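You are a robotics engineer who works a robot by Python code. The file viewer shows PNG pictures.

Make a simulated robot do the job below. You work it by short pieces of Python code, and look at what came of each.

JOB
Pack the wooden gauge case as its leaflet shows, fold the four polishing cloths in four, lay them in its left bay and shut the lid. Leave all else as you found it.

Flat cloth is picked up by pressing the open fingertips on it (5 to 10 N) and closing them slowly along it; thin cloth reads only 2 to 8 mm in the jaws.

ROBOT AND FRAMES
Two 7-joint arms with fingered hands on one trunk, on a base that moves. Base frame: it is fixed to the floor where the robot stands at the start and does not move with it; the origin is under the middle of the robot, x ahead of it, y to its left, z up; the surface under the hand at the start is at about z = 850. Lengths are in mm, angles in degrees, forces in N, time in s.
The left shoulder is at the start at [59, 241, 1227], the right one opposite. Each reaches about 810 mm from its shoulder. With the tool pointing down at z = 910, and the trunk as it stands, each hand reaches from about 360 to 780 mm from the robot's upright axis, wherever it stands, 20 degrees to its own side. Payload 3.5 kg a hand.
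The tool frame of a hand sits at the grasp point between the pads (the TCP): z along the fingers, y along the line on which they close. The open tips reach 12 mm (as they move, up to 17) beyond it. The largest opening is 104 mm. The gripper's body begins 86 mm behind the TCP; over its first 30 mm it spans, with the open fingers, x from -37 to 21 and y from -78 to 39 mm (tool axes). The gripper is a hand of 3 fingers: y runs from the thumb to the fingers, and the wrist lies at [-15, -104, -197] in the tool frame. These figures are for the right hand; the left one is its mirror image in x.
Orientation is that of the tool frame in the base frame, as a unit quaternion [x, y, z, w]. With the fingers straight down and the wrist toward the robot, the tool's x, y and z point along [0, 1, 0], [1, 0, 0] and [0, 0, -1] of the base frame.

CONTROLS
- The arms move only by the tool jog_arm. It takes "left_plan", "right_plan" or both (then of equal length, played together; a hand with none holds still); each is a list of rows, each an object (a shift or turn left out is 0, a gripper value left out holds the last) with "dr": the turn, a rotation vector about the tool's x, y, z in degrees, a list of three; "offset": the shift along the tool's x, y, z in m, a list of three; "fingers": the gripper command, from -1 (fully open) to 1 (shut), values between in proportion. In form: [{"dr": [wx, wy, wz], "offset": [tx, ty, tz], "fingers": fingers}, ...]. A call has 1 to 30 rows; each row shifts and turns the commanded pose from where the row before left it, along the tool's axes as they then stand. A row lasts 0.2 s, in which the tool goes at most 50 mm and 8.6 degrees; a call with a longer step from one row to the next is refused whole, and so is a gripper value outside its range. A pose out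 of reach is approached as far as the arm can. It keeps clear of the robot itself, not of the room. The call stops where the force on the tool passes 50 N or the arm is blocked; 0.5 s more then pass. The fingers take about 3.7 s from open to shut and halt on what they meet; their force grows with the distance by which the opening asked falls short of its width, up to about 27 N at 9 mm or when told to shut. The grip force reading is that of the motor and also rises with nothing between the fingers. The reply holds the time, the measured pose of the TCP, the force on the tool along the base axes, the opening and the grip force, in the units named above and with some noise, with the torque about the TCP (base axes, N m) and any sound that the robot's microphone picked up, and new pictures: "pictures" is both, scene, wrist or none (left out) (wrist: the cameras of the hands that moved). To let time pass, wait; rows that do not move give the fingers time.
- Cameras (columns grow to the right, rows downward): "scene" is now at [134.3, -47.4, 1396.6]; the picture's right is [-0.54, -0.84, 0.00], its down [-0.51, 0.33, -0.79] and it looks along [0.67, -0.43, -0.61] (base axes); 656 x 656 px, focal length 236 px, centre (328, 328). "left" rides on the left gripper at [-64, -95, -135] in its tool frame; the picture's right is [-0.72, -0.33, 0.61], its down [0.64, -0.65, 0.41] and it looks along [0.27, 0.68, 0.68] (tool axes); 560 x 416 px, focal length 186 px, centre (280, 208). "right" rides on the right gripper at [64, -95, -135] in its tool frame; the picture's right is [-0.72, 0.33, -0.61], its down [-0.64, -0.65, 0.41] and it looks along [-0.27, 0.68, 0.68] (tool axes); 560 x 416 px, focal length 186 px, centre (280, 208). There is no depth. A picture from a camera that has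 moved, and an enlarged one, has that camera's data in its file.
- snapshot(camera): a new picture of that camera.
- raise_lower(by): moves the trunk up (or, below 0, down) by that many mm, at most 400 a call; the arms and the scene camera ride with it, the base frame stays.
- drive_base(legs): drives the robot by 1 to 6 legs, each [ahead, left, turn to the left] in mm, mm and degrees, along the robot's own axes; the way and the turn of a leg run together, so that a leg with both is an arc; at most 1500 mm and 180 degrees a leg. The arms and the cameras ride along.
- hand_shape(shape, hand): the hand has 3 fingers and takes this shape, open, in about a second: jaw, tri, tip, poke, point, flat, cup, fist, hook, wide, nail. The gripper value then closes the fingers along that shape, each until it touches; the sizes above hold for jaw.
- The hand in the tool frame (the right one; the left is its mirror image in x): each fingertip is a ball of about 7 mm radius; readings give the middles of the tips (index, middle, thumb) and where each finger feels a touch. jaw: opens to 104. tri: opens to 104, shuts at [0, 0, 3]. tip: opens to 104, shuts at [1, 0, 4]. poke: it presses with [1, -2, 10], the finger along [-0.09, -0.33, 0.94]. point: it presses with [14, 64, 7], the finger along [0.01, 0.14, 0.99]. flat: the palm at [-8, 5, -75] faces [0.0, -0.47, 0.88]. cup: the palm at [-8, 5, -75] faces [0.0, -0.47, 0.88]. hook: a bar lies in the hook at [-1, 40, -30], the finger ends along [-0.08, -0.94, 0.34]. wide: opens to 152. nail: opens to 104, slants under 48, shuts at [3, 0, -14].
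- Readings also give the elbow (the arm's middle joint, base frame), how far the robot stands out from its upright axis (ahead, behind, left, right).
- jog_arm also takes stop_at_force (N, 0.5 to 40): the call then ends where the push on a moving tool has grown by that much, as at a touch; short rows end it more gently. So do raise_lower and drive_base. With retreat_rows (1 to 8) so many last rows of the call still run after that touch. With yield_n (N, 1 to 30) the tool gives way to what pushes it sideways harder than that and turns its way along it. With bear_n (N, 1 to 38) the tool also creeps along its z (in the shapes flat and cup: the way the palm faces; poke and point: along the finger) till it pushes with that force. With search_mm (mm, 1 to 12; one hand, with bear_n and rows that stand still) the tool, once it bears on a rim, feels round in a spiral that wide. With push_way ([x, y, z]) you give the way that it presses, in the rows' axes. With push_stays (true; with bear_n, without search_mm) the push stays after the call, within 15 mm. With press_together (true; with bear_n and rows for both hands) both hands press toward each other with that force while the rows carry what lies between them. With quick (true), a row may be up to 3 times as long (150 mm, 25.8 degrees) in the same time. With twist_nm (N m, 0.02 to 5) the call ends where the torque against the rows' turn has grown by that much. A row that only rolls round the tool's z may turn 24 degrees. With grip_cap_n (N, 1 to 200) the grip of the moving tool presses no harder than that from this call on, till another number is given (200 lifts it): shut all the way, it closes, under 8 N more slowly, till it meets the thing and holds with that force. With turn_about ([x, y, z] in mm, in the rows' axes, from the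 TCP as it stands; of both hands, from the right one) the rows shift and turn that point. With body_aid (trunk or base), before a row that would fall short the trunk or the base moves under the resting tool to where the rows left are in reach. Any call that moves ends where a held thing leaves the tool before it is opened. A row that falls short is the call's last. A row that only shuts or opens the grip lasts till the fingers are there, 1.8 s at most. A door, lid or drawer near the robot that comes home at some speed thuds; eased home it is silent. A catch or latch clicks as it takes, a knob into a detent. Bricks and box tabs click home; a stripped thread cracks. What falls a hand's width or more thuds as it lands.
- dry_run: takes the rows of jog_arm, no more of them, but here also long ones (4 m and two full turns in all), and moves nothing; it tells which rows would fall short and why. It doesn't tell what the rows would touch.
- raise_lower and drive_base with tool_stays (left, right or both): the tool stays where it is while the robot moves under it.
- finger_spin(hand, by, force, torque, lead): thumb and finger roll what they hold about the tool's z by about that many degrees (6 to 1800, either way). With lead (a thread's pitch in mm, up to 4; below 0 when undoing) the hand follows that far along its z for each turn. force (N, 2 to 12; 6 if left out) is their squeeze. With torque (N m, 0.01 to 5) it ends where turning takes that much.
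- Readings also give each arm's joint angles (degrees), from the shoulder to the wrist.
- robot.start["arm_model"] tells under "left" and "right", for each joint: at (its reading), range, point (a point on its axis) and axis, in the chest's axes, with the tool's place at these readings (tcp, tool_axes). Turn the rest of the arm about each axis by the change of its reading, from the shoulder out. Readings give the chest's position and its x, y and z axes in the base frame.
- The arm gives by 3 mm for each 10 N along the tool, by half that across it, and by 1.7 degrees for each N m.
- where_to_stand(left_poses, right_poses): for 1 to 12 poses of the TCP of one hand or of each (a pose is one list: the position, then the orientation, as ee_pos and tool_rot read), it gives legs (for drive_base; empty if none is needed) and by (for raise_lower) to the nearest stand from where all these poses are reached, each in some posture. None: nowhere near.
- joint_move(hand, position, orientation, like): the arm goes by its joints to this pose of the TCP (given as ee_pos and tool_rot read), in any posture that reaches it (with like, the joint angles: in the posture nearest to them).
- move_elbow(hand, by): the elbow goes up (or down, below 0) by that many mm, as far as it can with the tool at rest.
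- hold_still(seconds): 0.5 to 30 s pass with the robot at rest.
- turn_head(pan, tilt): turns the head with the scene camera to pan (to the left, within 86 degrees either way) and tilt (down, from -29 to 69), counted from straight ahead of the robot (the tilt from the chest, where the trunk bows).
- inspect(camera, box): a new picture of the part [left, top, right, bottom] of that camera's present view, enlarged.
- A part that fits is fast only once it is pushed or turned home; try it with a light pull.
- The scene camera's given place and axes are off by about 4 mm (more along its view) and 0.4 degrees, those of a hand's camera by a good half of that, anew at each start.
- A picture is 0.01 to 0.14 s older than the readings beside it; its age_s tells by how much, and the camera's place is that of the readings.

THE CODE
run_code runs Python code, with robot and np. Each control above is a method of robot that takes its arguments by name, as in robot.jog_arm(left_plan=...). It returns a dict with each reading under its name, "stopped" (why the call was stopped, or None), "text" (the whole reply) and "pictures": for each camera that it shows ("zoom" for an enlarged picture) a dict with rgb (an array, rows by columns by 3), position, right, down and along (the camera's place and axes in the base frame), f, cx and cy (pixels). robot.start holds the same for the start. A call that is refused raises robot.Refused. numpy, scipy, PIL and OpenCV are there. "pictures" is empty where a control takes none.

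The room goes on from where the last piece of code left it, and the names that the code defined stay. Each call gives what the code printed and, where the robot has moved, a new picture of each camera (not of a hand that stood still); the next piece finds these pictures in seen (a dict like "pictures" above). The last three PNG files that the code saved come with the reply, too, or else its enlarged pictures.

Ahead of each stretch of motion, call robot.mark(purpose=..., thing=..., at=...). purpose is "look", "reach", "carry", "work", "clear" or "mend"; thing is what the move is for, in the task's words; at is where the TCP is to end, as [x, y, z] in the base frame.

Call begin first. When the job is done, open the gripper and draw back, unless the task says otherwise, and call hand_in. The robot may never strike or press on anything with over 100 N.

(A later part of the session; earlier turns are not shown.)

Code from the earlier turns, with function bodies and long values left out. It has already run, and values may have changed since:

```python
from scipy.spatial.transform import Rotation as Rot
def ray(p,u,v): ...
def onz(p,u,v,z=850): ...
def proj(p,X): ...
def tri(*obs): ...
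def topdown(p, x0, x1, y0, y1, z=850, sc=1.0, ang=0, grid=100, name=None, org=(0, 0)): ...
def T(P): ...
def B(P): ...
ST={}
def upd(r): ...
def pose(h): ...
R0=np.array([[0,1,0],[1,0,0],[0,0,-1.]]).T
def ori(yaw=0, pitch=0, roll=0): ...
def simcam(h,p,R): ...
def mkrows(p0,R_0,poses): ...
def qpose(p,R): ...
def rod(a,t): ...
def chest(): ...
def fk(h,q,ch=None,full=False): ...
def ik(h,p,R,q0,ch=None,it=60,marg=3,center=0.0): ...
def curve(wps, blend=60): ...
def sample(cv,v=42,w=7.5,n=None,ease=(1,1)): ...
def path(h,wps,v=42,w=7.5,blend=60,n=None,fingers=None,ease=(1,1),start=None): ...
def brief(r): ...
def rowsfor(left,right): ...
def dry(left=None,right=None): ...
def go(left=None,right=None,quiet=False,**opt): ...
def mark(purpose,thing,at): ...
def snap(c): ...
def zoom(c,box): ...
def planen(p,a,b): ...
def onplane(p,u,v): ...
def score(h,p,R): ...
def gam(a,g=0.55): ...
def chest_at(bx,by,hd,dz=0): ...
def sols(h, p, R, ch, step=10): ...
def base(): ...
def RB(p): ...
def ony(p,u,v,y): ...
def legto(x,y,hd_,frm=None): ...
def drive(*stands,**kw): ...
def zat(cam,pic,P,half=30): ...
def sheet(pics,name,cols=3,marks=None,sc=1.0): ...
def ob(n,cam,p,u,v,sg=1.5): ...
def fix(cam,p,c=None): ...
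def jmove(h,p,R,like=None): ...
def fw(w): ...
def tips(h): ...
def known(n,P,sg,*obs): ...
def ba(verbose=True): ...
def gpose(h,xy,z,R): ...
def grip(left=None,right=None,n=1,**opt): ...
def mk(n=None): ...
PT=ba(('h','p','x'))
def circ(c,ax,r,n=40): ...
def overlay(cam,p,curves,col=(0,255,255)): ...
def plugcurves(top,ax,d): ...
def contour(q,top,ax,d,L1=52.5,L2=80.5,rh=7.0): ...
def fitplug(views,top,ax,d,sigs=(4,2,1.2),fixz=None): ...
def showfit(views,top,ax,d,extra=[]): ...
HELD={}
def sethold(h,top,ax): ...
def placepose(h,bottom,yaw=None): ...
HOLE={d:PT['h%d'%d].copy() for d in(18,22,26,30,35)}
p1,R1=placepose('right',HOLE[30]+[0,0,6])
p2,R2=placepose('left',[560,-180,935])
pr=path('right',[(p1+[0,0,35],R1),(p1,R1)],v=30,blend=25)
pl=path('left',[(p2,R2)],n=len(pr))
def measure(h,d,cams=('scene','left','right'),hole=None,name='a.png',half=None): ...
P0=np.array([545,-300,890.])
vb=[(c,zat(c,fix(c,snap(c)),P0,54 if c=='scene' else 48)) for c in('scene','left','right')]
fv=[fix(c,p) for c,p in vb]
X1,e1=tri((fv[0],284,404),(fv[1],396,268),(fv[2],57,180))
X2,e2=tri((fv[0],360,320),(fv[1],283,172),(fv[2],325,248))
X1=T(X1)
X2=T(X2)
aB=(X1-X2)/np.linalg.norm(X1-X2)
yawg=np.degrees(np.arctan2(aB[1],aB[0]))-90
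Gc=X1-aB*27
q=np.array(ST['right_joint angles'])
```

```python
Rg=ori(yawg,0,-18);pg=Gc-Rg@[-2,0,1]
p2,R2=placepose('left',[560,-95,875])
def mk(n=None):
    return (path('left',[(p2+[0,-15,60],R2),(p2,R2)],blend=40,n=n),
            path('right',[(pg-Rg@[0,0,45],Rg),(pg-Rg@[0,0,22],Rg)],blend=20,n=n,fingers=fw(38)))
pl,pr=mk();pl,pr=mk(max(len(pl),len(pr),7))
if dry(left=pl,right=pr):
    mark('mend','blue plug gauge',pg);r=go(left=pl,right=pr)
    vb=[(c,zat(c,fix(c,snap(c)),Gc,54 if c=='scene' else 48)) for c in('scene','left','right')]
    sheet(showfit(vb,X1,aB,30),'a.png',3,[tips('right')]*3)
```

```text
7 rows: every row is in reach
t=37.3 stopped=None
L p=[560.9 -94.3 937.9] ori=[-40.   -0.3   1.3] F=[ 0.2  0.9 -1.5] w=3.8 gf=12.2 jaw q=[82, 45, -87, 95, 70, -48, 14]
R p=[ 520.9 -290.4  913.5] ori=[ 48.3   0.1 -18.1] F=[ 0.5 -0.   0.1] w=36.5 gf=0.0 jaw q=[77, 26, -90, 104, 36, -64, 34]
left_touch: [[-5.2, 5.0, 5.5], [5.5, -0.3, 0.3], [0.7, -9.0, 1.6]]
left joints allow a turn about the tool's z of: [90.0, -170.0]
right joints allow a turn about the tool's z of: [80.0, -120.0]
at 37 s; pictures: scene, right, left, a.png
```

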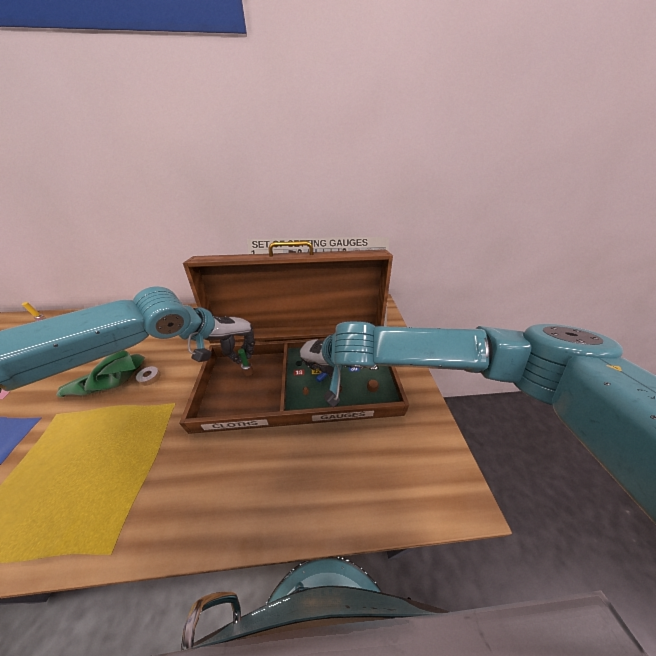

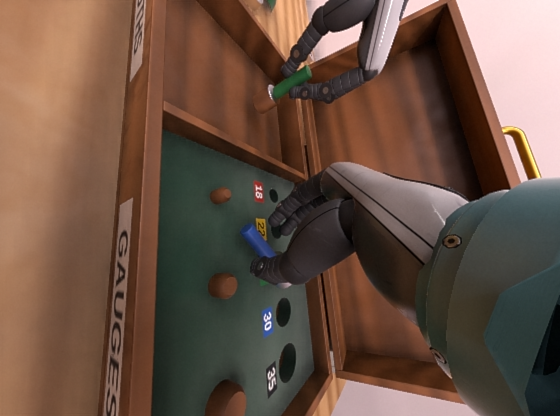

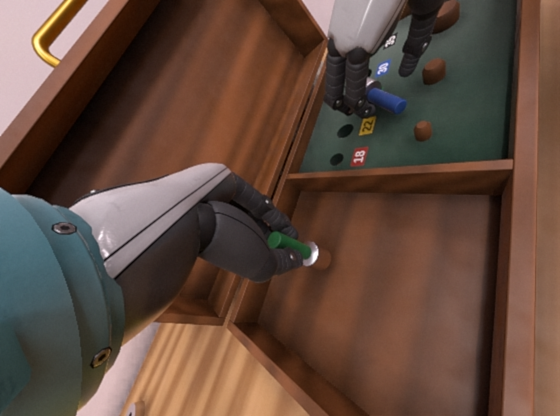

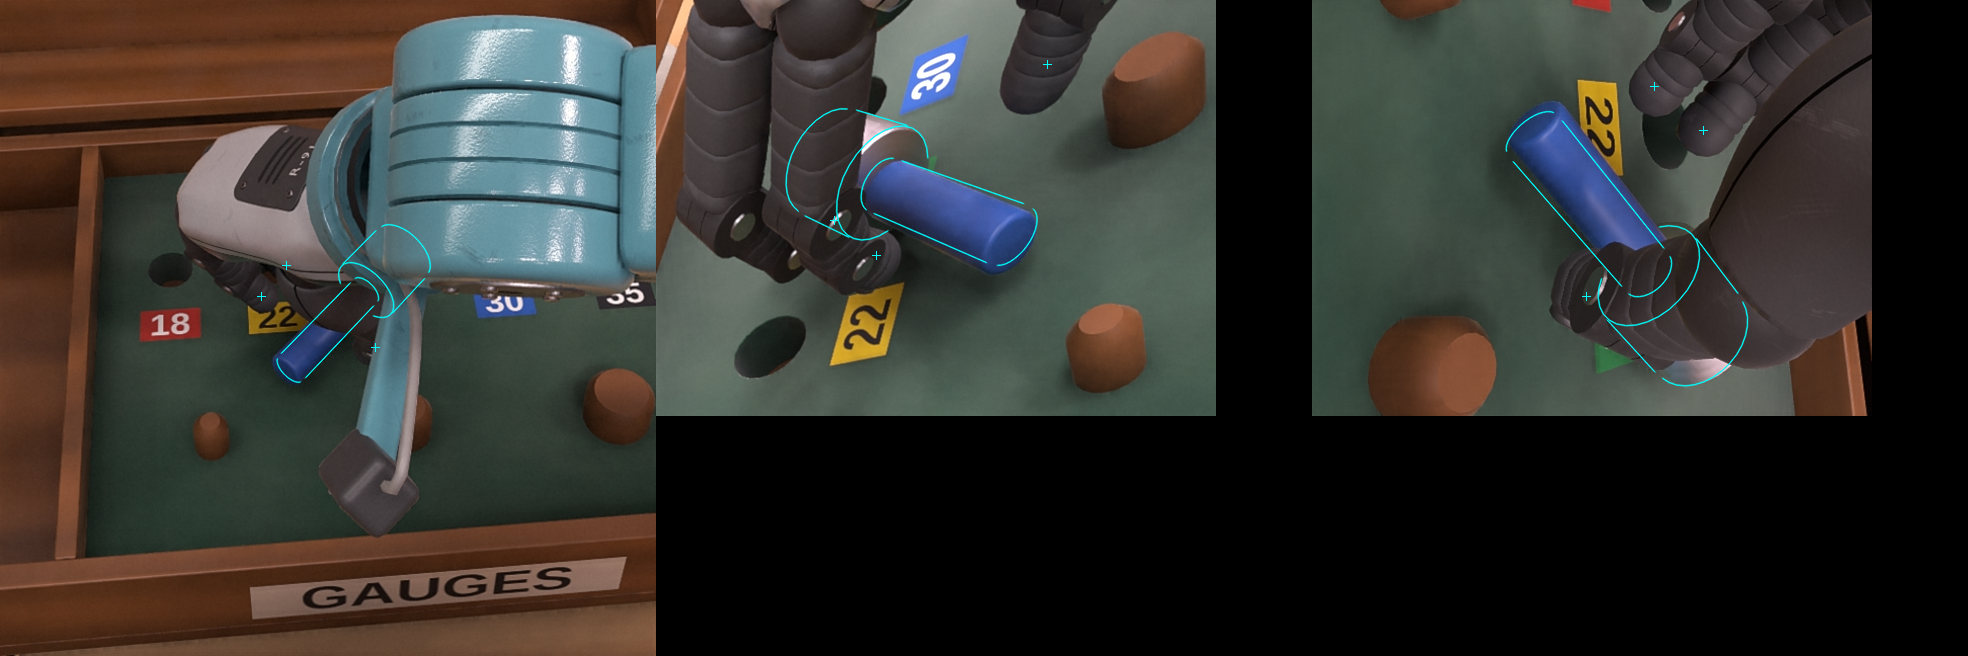

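```python
r=go(right=path('right',[(pg,Rg)],v=10),stop_at_force=6)
r=grip(right=1,n=2)
print(ST['right_fingertips'])
vb=[(c,zat(c,fix(c,snap(c)),Gc,54 if c=='scene' else 48)) for c in('left','right')]
sheet(showfit(vb,X1,aB,30),'a.png',2,[tips('right')]*2)
```

```text
t=38.8 stopped=None
L p=[560.9 -94.7 938.1] ori=[-40.   -0.3   1.3] F=[ 0.7  0.6 -1.6] w=4.2 gf=11.9 jaw q=[82, 45, -87, 95, 70, -48, 13]
R p=[ 526.2 -293.9  893.3] ori=[ 48.3   0.1 -18.1] F=[ 0.9 -0.3  0.6] w=36.5 gf=0.1 jaw q=[76, 25, -91, 101, 34, -61, 34]
left_touch: [[-4.9, 5.1, 4.8], [5.8, -0.4, -0.1], [-0.7, -9.3, 2.8]]
right_touch: [[9.9, 27.3, 11.6], -, -]
right joints allow a turn about the tool's z of: [110.0, -110.0]
t=40.5 stopped=None
L p=[560.8 -94.6 938.2] ori=[-40.   -0.3   1.3] F=[ 0.8  0.5 -1.6] w=4.2 gf=11.5 jaw q=[82, 45, -87, 95, 70, -48, 13]
R p=[ 525.8 -294.4  892.9] ori=[ 48.3   0.1 -18.1] F=[0.2 0.4 0.4] w=9.5 gf=8.2 jaw q=[75, 26, -91, 101, 34, -61, 34]
left_mean force: [0.89, 0.13, -1.52]
left_touch: [[-5.4, 5.9, 5.6], [6.0, -0.2, 1.3], [-1.1, -8.9, 2.5]]
right_mean force: [0.82, -0.23, 1.04]
right_touch: [[4.1, 5.4, 2.5], [-11.5, 5.7, 2.8], [-0.4, -8.8, 1.0]]
right joints allow a turn about the tool's z of: [110.0, -110.0]
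[[5.5, 7.3, 4.5], [-11.2, 10.6, 2.9], [0.2, -14.7, 2.8]]
at 41 s; pictures: scene, right, a.png
```

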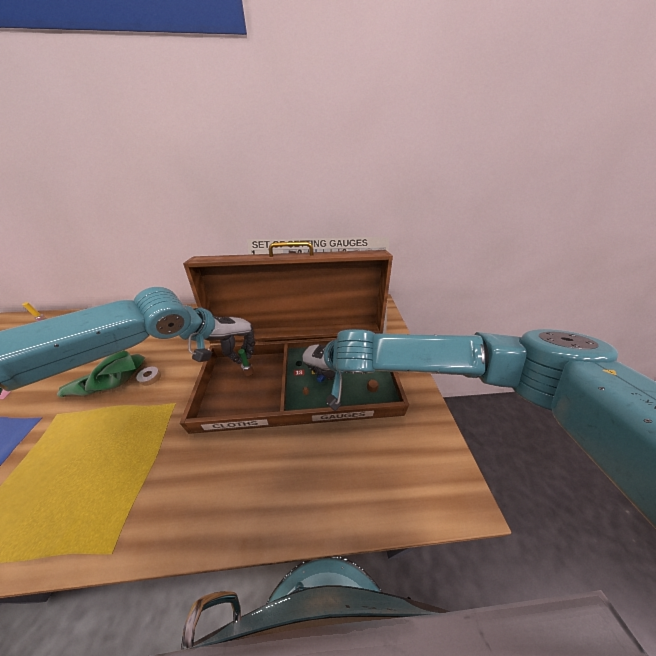

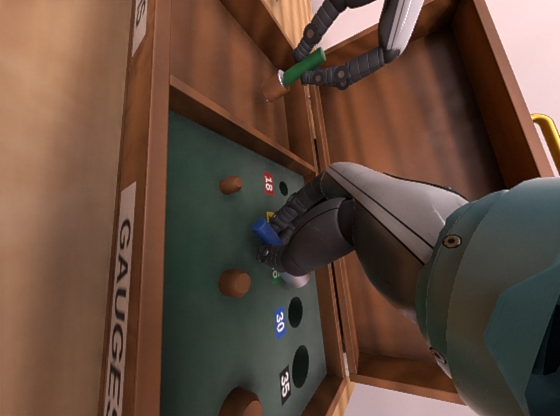

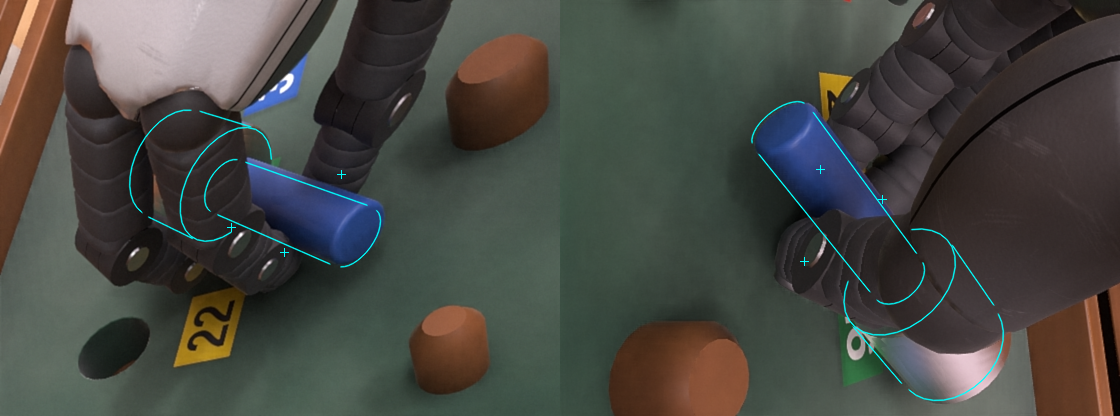

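```python
sethold('right',X1,aB)
pR,RR=pose('right')
p1,R1=placepose('right',HOLE[30]+[0,0,14],(-22,0,72));print(p1,Rot.from_matrix(R1@R0.T).as_euler('ZYX',degrees=True))
pr=path('right',[(pR+[0,0,40],RR),(p1+[-15,20,15],ori(8,0,40)),(p1,R1)],v=22,w=7,blend=20)
b,a=HELD['right'];print([round((x[0]+x[1]@b)[2]-15*np.hypot(*(x[1]@a)[:2])) for x in pr])
if dry(right=pr):
    mark('mend','blue plug gauge',p1);r=go(right=pr);print(ST['right_fingertips'])
    v=measure('right',30,hole=30)
```

```text
right top [ 508.  -277.8  893.1] tilt deg [-42.7  38.2] bottom in tool [-54.9   0.5  19.1] axis in tool [ 94.5   0.1 -32.6]
[ 578.6 -374.8  949. ] [-22.   -0.1  71. ]
[886, 903, 914, 913, 911, 909, 907, 906, 905, 905, 904, 903, 902, 901, 899, 896, 894, 892, 891, 891]
20 rows: every row is in reach
t=42.0 stopped=stopped in row 6 (right hand): the held thing left the tool; the commanded pose is now the measured one
L p=[560.9 -94.9 938.2] ori=[-40.   -0.3   1.3] F=[ 0.6  0.3 -1. ] w=4.2 gf=12.3 jaw q=[82, 45, -87, 95, 70, -48, 13]
R p=[ 538.7 -313.7  942.8] ori=[35.6  4.4  0.4] F=[0.3 0.1 0.1] w=0.0 gf=6.7 jaw q=[75, 33, -80, 102, 48, -57, 39]
left_touch: [[-5.0, 4.9, 5.1], [6.1, -0.6, 1.1], [-0.2, -8.7, 2.5]]
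right joints allow a turn about the tool's z of: [160.0, -110.0]
stopped in row 6 (right hand): the held thing left the tool; the commanded pose is now the measured one
[[6.3, 4.2, 4.3], [-11.2, 3.7, 4.1], [0.8, -6.3, 2.9]]
right top [ 527.4 -304.7  948.1] tilt deg [-32.2  43.6] bottom in tool [-64.3  -4.6  20.7] axis in tool [ 94.8   1.2 -31.8]
bottom [ 573.7 -367.5  921.3] [-5.5  7.2 44.5]
at 42 s; pictures: scene, right, a.png
```

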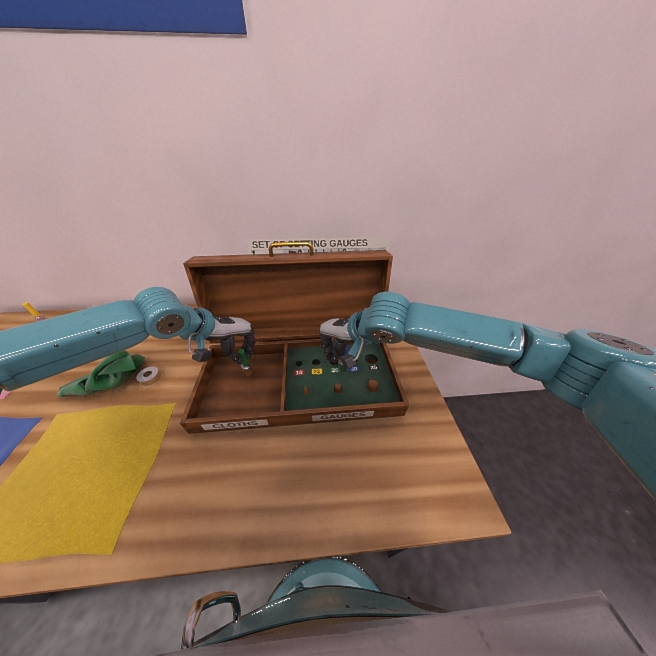

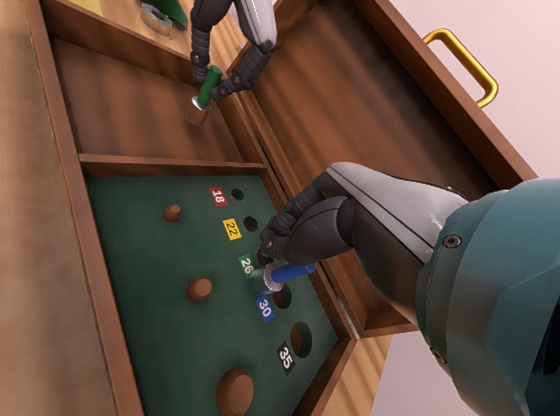

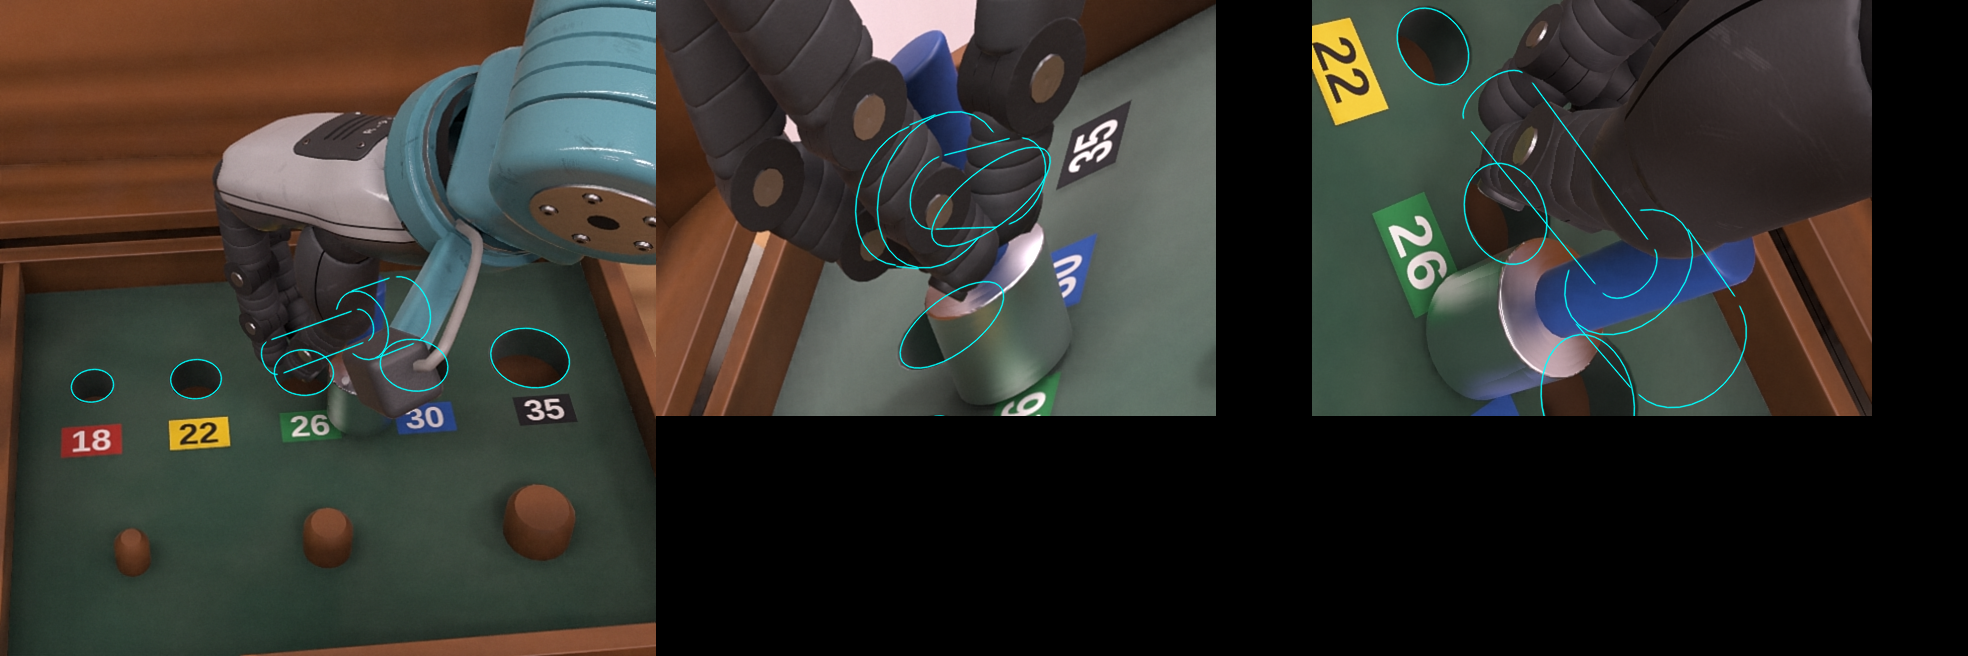

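```python
fv=[fix(c,p) for c,p in v]
X2,e2=tri((fv[1],329,266),(fv[2],240,308));X2=T(X2);print(X2,e2)
tb,ab=fitplug(v[1:],np.array([X2[0],X2[1],959.5]),np.array([0,0,1.]),30,sigs=(5,2,1.2));print(tb,np.degrees(ab[:2]),tb-82.5*ab)
sheet(showfit(v,tb,ab,30),'a.png',3)
```

```text
[ 553.6 -346.7  907.8] [0.2, 0.2]
[ 555.3 -347.   960.2] [ 0.8 -0.5] [ 554.2 -346.2  877.7]
at 42 s; pictures: a.png
```

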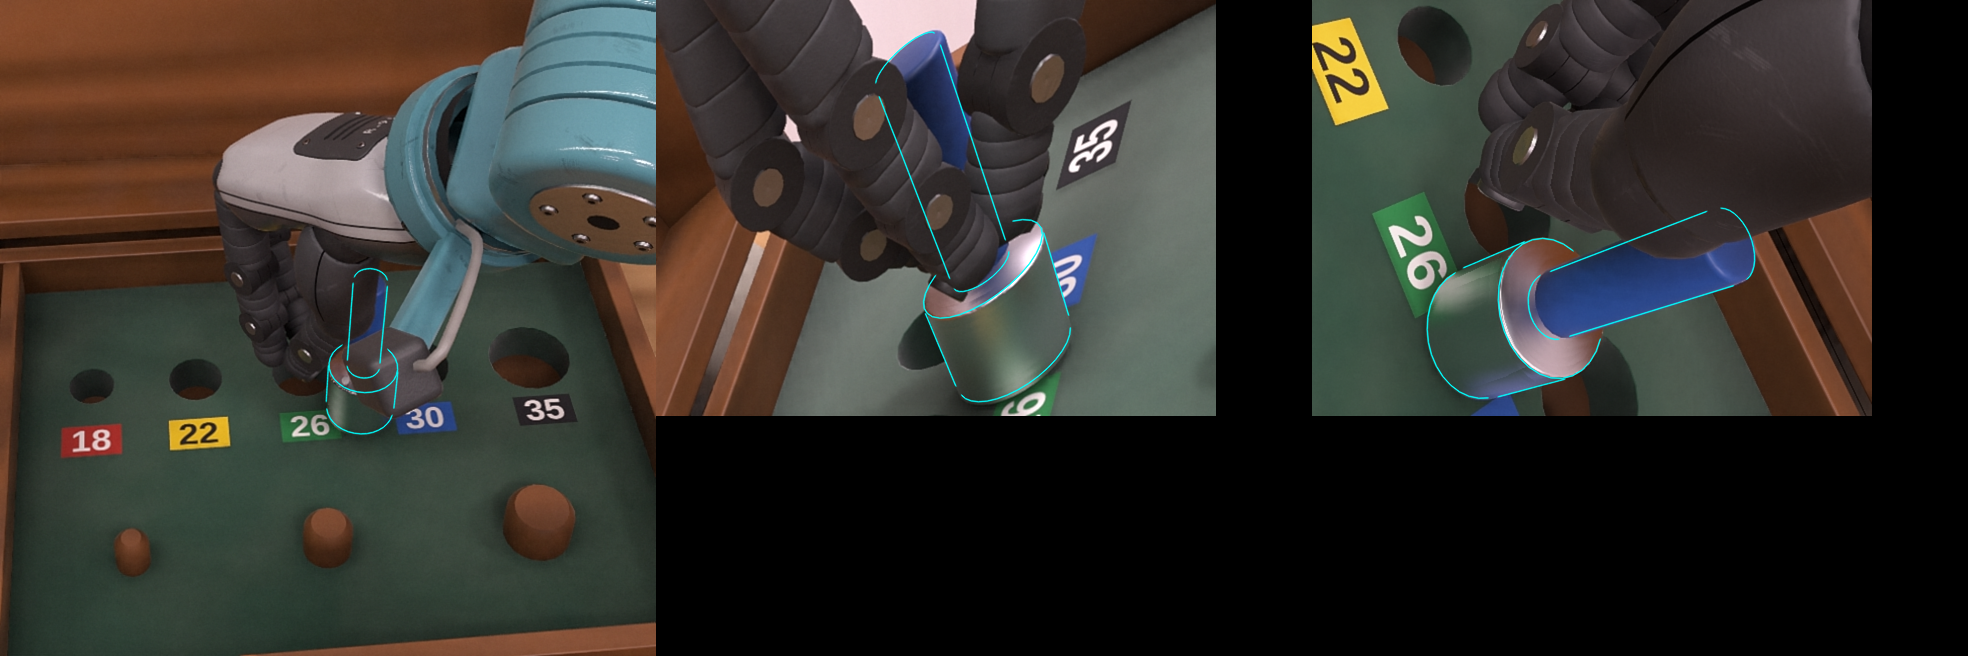

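```python
pR,RR=pose('right');Rg=ori(20)
mark('mend','blue plug gauge',(554.6,-346.6,938))
r=go(right=path('right',[(pR+[0,2,42],RR),((554.6,-346.6,990),Rg)],v=25,blend=15))
r=upd(robot.hand_shape(shape='tip',hand='right'));print(r['right_fingertips'])
r=go(right=path('right',[((554.6,-346.6,975),Rg)],n=10,fingers=fw(34)));print(r['right_fingertips'])
vb=[(c,zat(c,fix(c,snap(c)),tb,54 if c=='scene' else 48)) for c in('left','right')]
sheet(showfit(vb,tb,ab,30),'a.png',2,[tips('right')]*2)
```

```text
t=43.7 stopped=None
L p=[560.9 -94.6 938.1] ori=[-40.   -0.3   1.1] F=[ 0.4  0.4 -1.4] w=4.2 gf=11.8 jaw q=[82, 45, -87, 95, 70, -48, 13]
R p=[ 554.4 -346.4  990.5] ori=[20.1 -0.   0.3] F=[0.2 0.3 0. ] w=0.0 gf=2.9 jaw q=[80, 33, -77, 102, 50, -72, 50]
left_touch: [[-4.7, 4.5, 4.9], [6.0, 0.4, 1.2], [-1.0, -9.5, 3.1]]
right joints allow a turn about the tool's z of: [130.0, -110.0]
[[1.9, 57.8, 3.7], [-8.9, -6.2, -44.2], [0.2, -53.8, 3.3]]
t=48.5 stopped=None
L p=[560.9 -94.7 938.2] ori=[-40.   -0.3   1.3] F=[ 0.4  0.3 -1.3] w=5.3 gf=11.9 jaw q=[82, 45, -87, 95, 70, -48, 13]
R p=[ 554.4 -346.8  974.9] ori=[19.9 -0.1 -0.1] F=[ 0.1 -0.3  0.3] w=35.3 gf=0.0 tip q=[79, 33, -77, 101, 48, -71, 50]
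left_touch: [[-4.4, 5.3, 3.9], [5.4, -0.1, 1.2], [-0.3, -10.4, 2.6]]
right joints allow a turn about the tool's z of: [130.0, -110.0]
[[-0.4, 24.4, 3.7], [-8.8, -4.4, -47.0], [-0.5, -25.3, 3.5]]
at 48 s; pictures: scene, right, a.png
```

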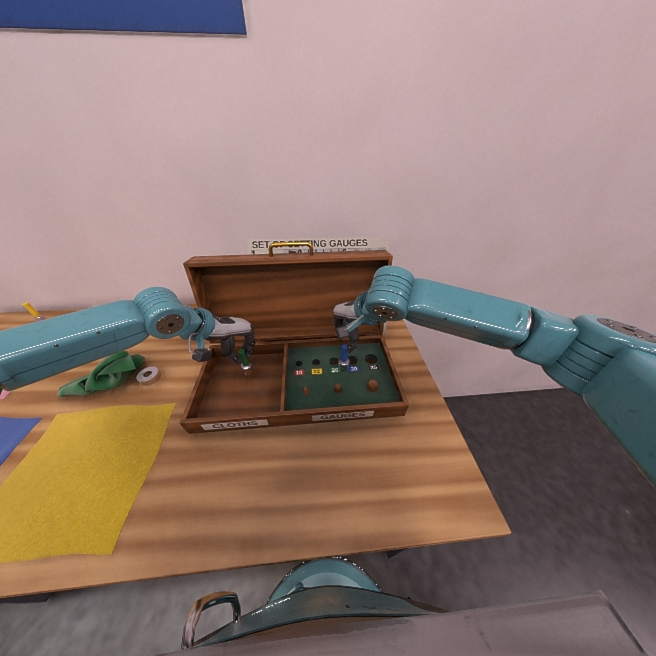

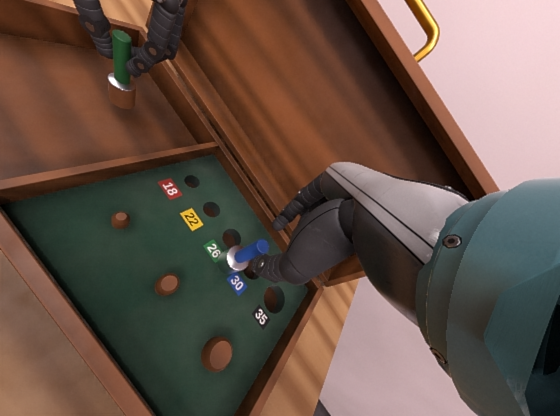

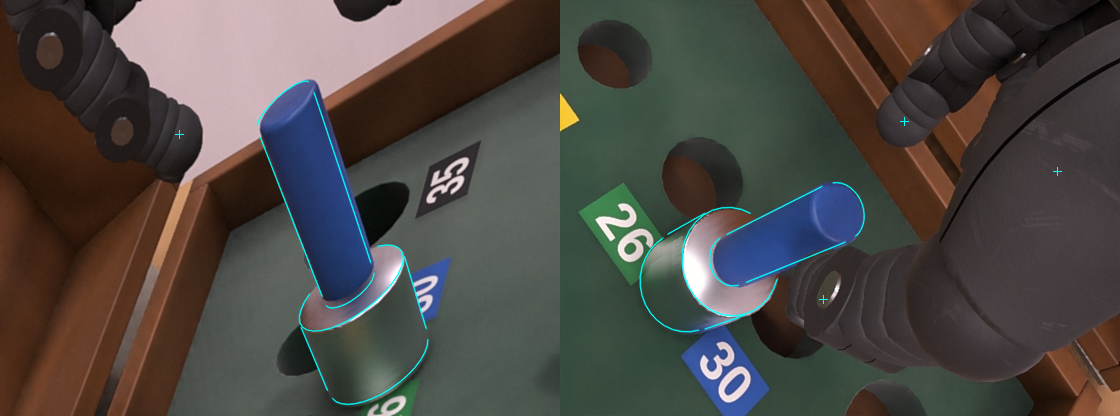

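```python
r=go(right=path('right',[((554.7,-346.6,943),Rg)],v=18,fingers=fw(26)))
r=grip(right=1,n=3,grip_cap_n=10);print(r['right_fingertips'])
sethold('right',tb,ab)
pR,RR=pose('right');p1,R1=placepose('right',HOLE[30]+[0,0,5])
mark('carry','blue plug gauge',p1-[0,0,23])
r=go(right=path('right',[(pR+[0,0,9],RR),(p1+[0,0,3],R1),(p1,R1)],v=12,blend=5));print(r['right_fingertips'])
v=measure('right',30,hole=30)
```

```text
t=49.3 stopped=None
L p=[560.9 -94.7 938.2] ori=[-40.   -0.3   1.3] F=[ 0.8  0.2 -1.4] w=4.9 gf=11.9 jaw q=[82, 45, -87, 95, 70, -48, 14]
R p=[ 554.8 -346.6  942.8] ori=[19.9 -0.2 -0.1] F=[0.4 0.1 0.6] w=26.2 gf=0.1 tip q=[76, 32, -80, 100, 45, -67, 51]
left_touch: [[-4.6, 5.4, 5.1], [4.9, -0.3, 1.1], [-0.9, -8.9, 2.7]]
right joints allow a turn about the tool's z of: [130.0, -110.0]
t=51.2 stopped=None
L p=[561.  -94.6 938.2] ori=[-40.   -0.3   1.3] F=[ 0.9  0.1 -1.2] w=4.6 gf=12.5 jaw q=[82, 45, -87, 95, 70, -48, 14]
R p=[ 554.5 -346.2  942.8] ori=[19.9 -0.2 -0. ] F=[ 0.2 -0.1  0.4] w=10.3 gf=10.2 tip q=[76, 32, -80, 100, 45, -67, 51]
left_mean force: [0.84, -0.12, -1.13]
left_touch: [[-6.3, 3.9, 5.6], [5.3, -0.3, 0.9], [-0.3, -9.3, 3.2]]
right_mean force: [0.3, -0.1, 0.52]
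right_touch: [[-0.1, 5.2, 3.2], -, [0.1, -9.4, 3.9]]
right joints allow a turn about the tool's z of: [130.0, -110.0]
[[1.3, 9.2, 4.3], [-9.1, -2.7, -55.2], [0.6, -15.6, 3.4]]
right top [ 555.3 -347.   960.2] tilt deg [ 0.8 -0.5] bottom in tool [ 0.1 -0.1 65.1] axis in tool [  -1.3    0.7 -100. ]
t=52.7 stopped=None
L p=[561.1 -94.6 938. ] ori=[-40.   -0.3   1.3] F=[ 0.8  0.1 -1.1] w=4.6 gf=12.0 jaw q=[82, 45, -87, 95, 70, -48, 14]
R p=[ 579.5 -374.   947.2] ori=[19.9  0.3 -0.8] F=[-0.   0.1 -2.1] w=10.3 gf=10.1 tip q=[77, 34, -79, 96, 48, -64, 45]
left_touch: [[-6.3, 5.0, 5.0], [5.1, -0.4, 1.6], [-1.1, -8.9, 3.1]]
right_touch: [[-0.3, 5.8, 4.2], -, [0.9, -9.9, 3.1]]
right joints allow a turn about the tool's z of: [120.0, -100.0]
[[1.3, 9.2, 4.3], [-8.7, -1.8, -59.2], [0.6, -15.6, 3.4]]
right top [ 579.6 -374.7  963.6] tilt deg [0.5 0.4] bottom in tool [ 0.  -1.4 66.1] axis in tool [  -1.1    1.6 -100. ]
bottom [ 578.9 -375.2  881.1] [-0.3 -0.4  4.2]
at 53 s; pictures: scene, right, a.png
```

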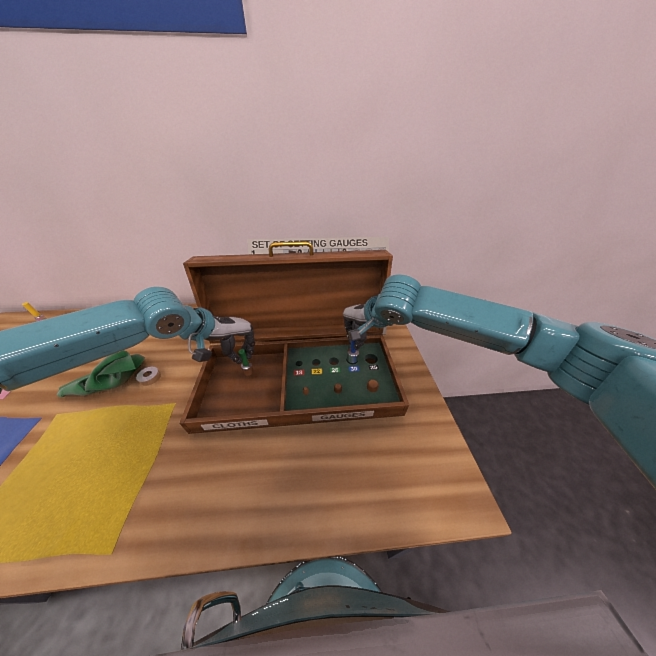

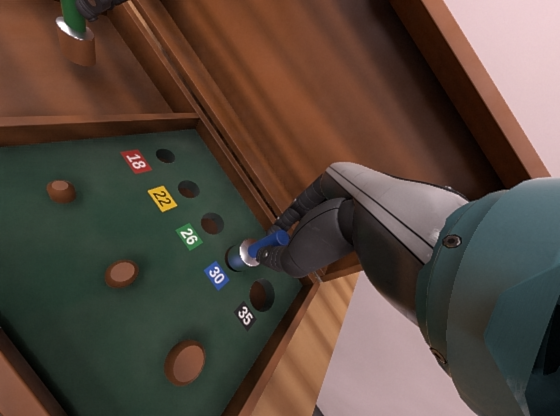

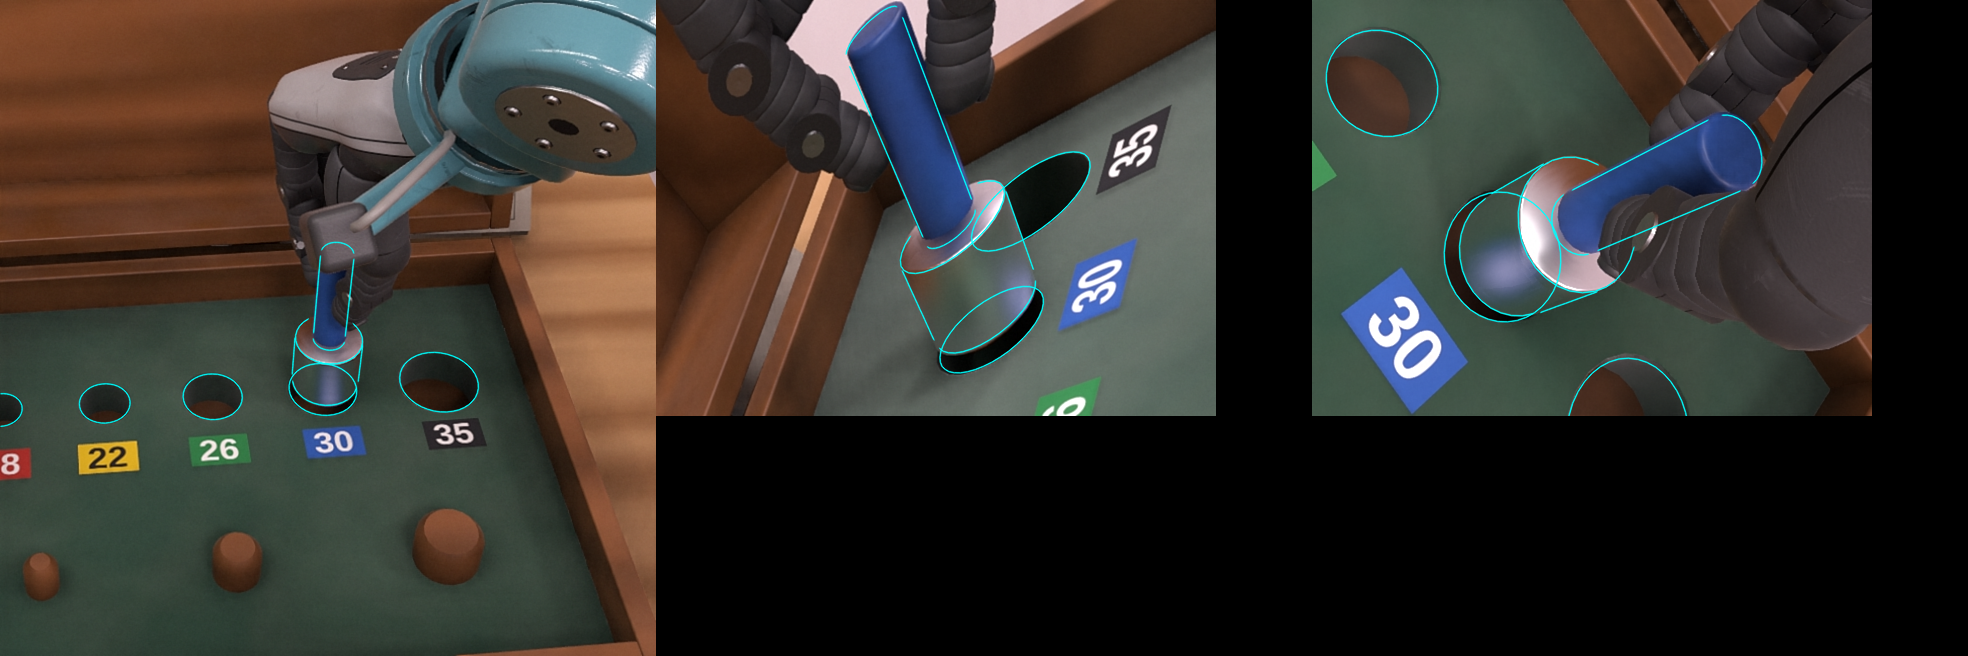

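```python
def insert(h,d,depth=21,f=4):
    p,R=pose(h);b,a=HELD[h];bot=p+R@b;e=HOLE[d]-bot
    ps=path(h,[(p+[e[0],e[1],min(0,e[2]+1.5)],R),(p+[e[0],e[1],e[2]-depth],R)],v=3.5,blend=1,ease=(0,0))
    r=go(**{h:ps},stop_at_force=f);p,R=pose(h);print('bottom now',p+R@b-HOLE[d]);return r
r=insert('right',30)
v=[(c,zat(c,fix(c,snap(c)),HOLE[30]+[0,0,20],54 if c=='scene' else 42)) for c in('left','right')];sheet([p for c,p in v],'a.png',2)
```

```text
t=54.6 stopped=None
L p=[561.  -94.6 938.1] ori=[-40.   -0.3   1.3] F=[ 0.9  0.1 -1. ] w=4.6 gf=11.9 jaw q=[82, 45, -87, 95, 70, -48, 14]
R p=[ 580.2 -374.4  923. ] ori=[19.9  0.5 -1. ] F=[ 0.3 -0.5 -0.4] w=10.3 gf=9.8 tip q=[74, 34, -79, 94, 45, -61, 46]
left_touch: [[-6.1, 4.3, 5.6], [5.4, 0.1, 1.5], [-1.5, -8.6, 3.3]]
right_touch: [[0.6, 4.8, 4.5], -, [1.4, -10.2, 2.9]]
right joints allow a turn about the tool's z of: [120.0, -90.0]
bottom now [  0.6  -0.9 -20. ]
at 55 s; pictures: scene, right, a.png
```

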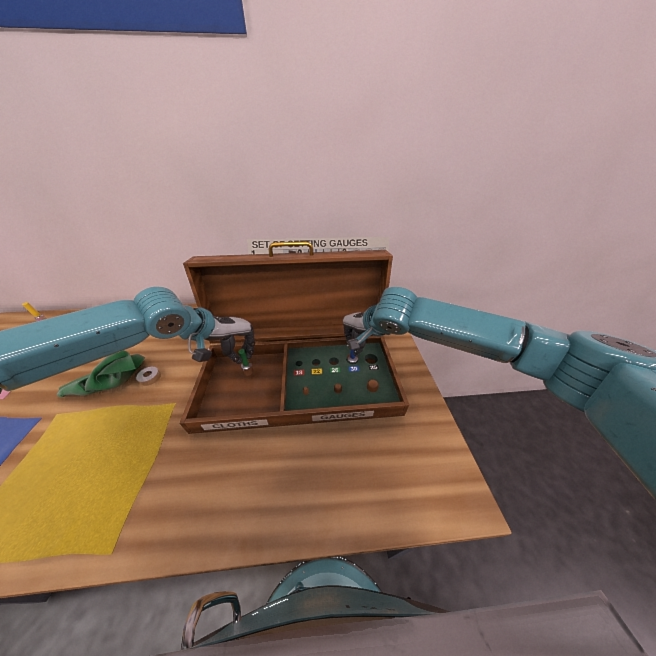

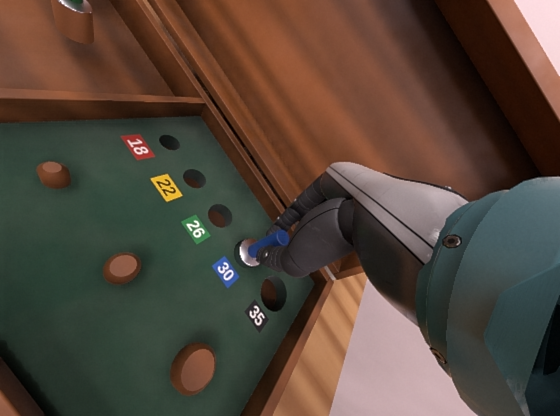

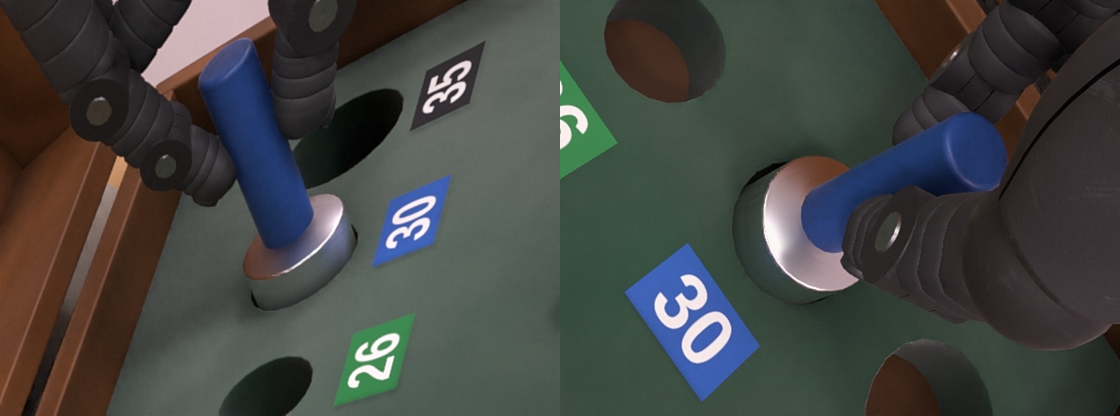

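```python
mark('clear','blue plug gauge',(540,-470,1000))
r=grip(right=fw(36))
pR,RR=pose('right')
v=measure('left',26,cams=('scene','left'))
pL,RL=pose('left');p2,R2=placepose('left',HOLE[26]+[0,0,5],-25)
def mk(n=None):
    return (path('left',[(pL+[0,0,60],RL),(p2+[0,15,55],R2),(p2,R2)],blend=30,n=n,v=34),
            path('right',[(pR+[0,0,60],RR),((540,-470,1000),ori(25))],blend=25,n=None,v=30))
pl,pr=mk()
if dry(left=pl,right=pr):
    mark('carry','green plug gauge',p2-[0,0,25]);r=go(left=pl,right=pr)
    v=measure('left',26,hole=26)
```

```text
t=56.3 stopped=None
L p=[560.9 -94.6 938.1] ori=[-40.   -0.3   1.3] F=[ 0.6  0.3 -1.2] w=4.6 gf=12.2 jaw q=[82, 45, -87, 95, 70, -48, 14]
R p=[ 579.2 -373.3  921.9] ori=[19.9  0.5 -0.8] F=[ 0.2 -0.7  0.3] w=35.0 gf=0.0 tip q=[74, 34, -80, 94, 45, -61, 46]
left_mean force: [0.85, -0.08, -1.08]
left_touch: [[-5.9, 5.2, 5.0], [5.3, -0.9, 1.3], [-1.2, -9.1, 3.0]]
right_mean force: [0.16, -0.68, 0.38]
right joints allow a turn about the tool's z of: [120.0, -90.0]
left top [560.7 -95.3 957.8] tilt deg [-0.1 -0.8] bottom in tool [-1.  -0.  62.8] axis in tool [   0.9    0.3 -100. ]
bottom [560.9 -94.1 875.3] 
11 rows: every row is in reach
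t=59.0 stopped=None
L p=[ 579.1 -323.6  944.7] ori=[-25.1   0.3   0.7] F=[ 0.4  0.5 -1.8] w=4.6 gf=12.2 jaw q=[85, 5, -90, 73, 50, -60, 52]
R p=[ 540.  -470.5  999.5] ori=[24.9 -0.2  0. ] F=[0.8 0.2 0. ] w=35.0 gf=0.1 tip q=[79, 55, -74, 108, 63, -62, 31]
left_touch: [[-6.7, 5.0, 5.6], [5.0, 0.1, 0.2], [-1.0, -9.6, 3.4]]
left joints allow a turn about the tool's z of: [70.0, -70.0]
right joints allow a turn about the tool's z of: [160.0, -160.0]
left top [ 580.3 -324.4  963.2] tilt deg [ 0.5 -0. ] bottom in tool [-1.4  0.4 64. ] axis in tool [   1.7    1.4 -100. ]
bottom [ 579.5 -324.4  880.7] [ 0.7 -0.5  3.8]
at 59 s; pictures: scene, right, left, a.png
```

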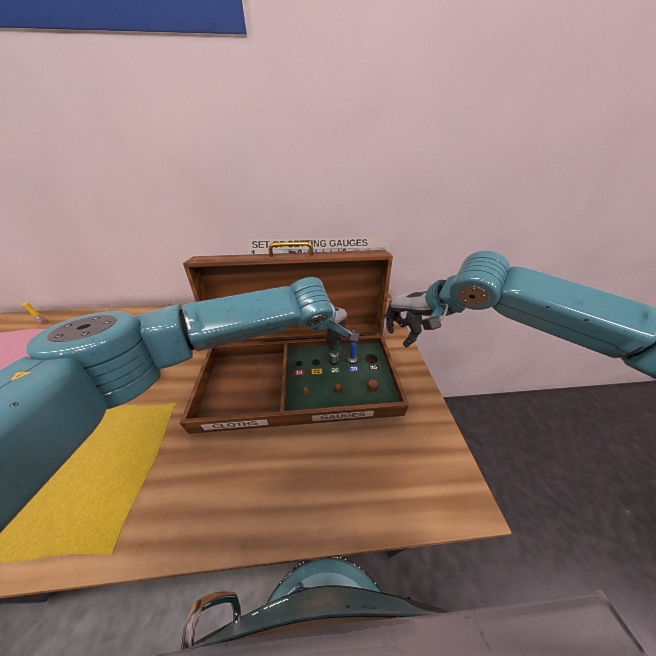

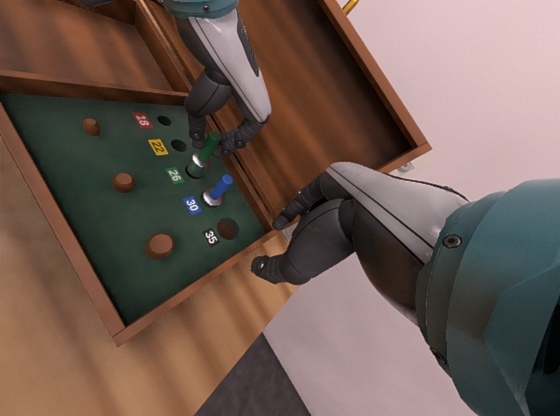

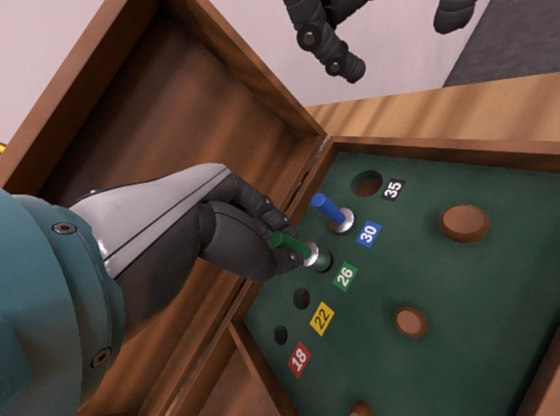

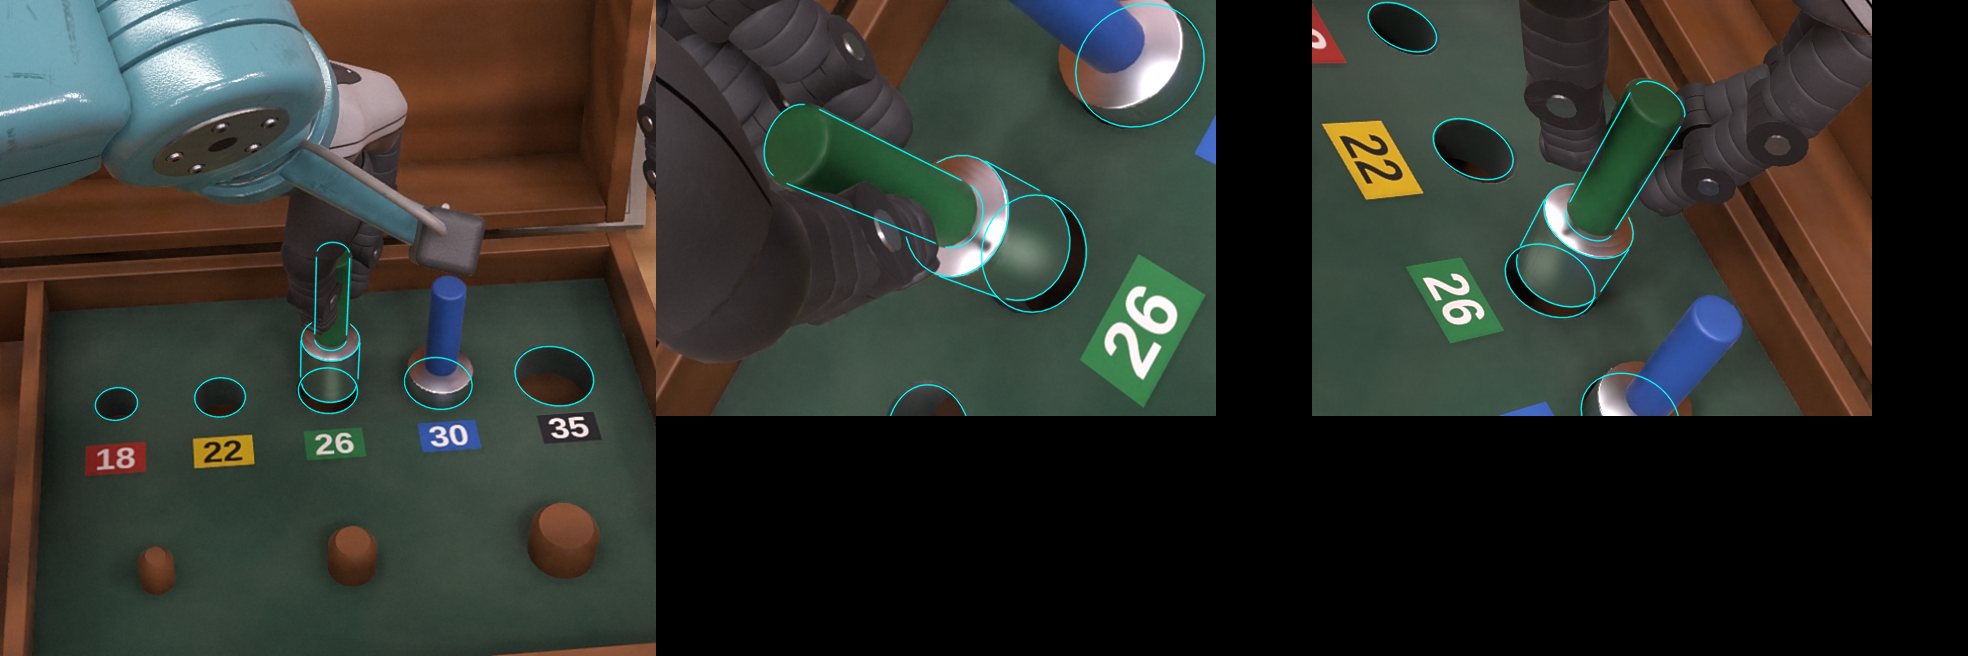

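```python
def seated(d):
    v=[(c,zat(c,fix(c,snap(c)),HOLE[d]+[0,0,30],54 if c=='scene' else 42)) for c in('scene','left','right')]
    return v
r=insert('left',26,depth=22)
p,R=pose('left');dz=(p+R@HELD['left'][0]-HOLE[26])[2]
if dz<-15:
    mark('clear','green plug gauge',(540,-150,1010));r=grip(left=fw(34))
v=seated(26)
sheet([overlay(c,p,[circ(HOLE[k]+[0,0,8],[0,0,1],k/2) for k in(26,30)]) for c,p in v],'a.png',3)
```

```text
t=60.9 stopped=None
L p=[ 578.5 -323.1  920. ] ori=[-25.1   0.3   0.7] F=[0.5 0.6 0.7] w=4.6 gf=11.3 jaw q=[82, 5, -91, 72, 48, -58, 52]
R p=[ 540.  -470.5  999.5] ori=[24.9 -0.2  0. ] F=[ 0.7 -0.1  0. ] w=35.0 gf=0.0 tip q=[79, 55, -74, 108, 63, -62, 31]
left_touch: [[-5.8, 4.8, 5.2], [4.9, -0.5, 1.1], [-0.9, -8.3, 3.4]]
left joints allow a turn about the tool's z of: [60.0, -60.0]
bottom now [  0.1   0.  -20.9]
t=62.3 stopped=None
L p=[ 578.4 -323.1  918.9] ori=[-25.1   0.3   0.7] F=[-0.4  0.4  0.6] w=33.4 gf=0.1 jaw q=[82, 5, -91, 72, 48, -58, 52]
R p=[ 540.  -470.5  999.5] ori=[24.9 -0.2  0. ] F=[ 0.5 -0.  -0.1] w=35.0 gf=0.1 tip q=[79, 55, -74, 108, 63, -62, 31]
left_mean force: [0.31, 0.51, 0.96]
right_mean force: [0.62, 0.01, -0.04]
left joints allow a turn about the tool's z of: [60.0, -60.0]
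at 62 s; pictures: scene, left, a.png
```

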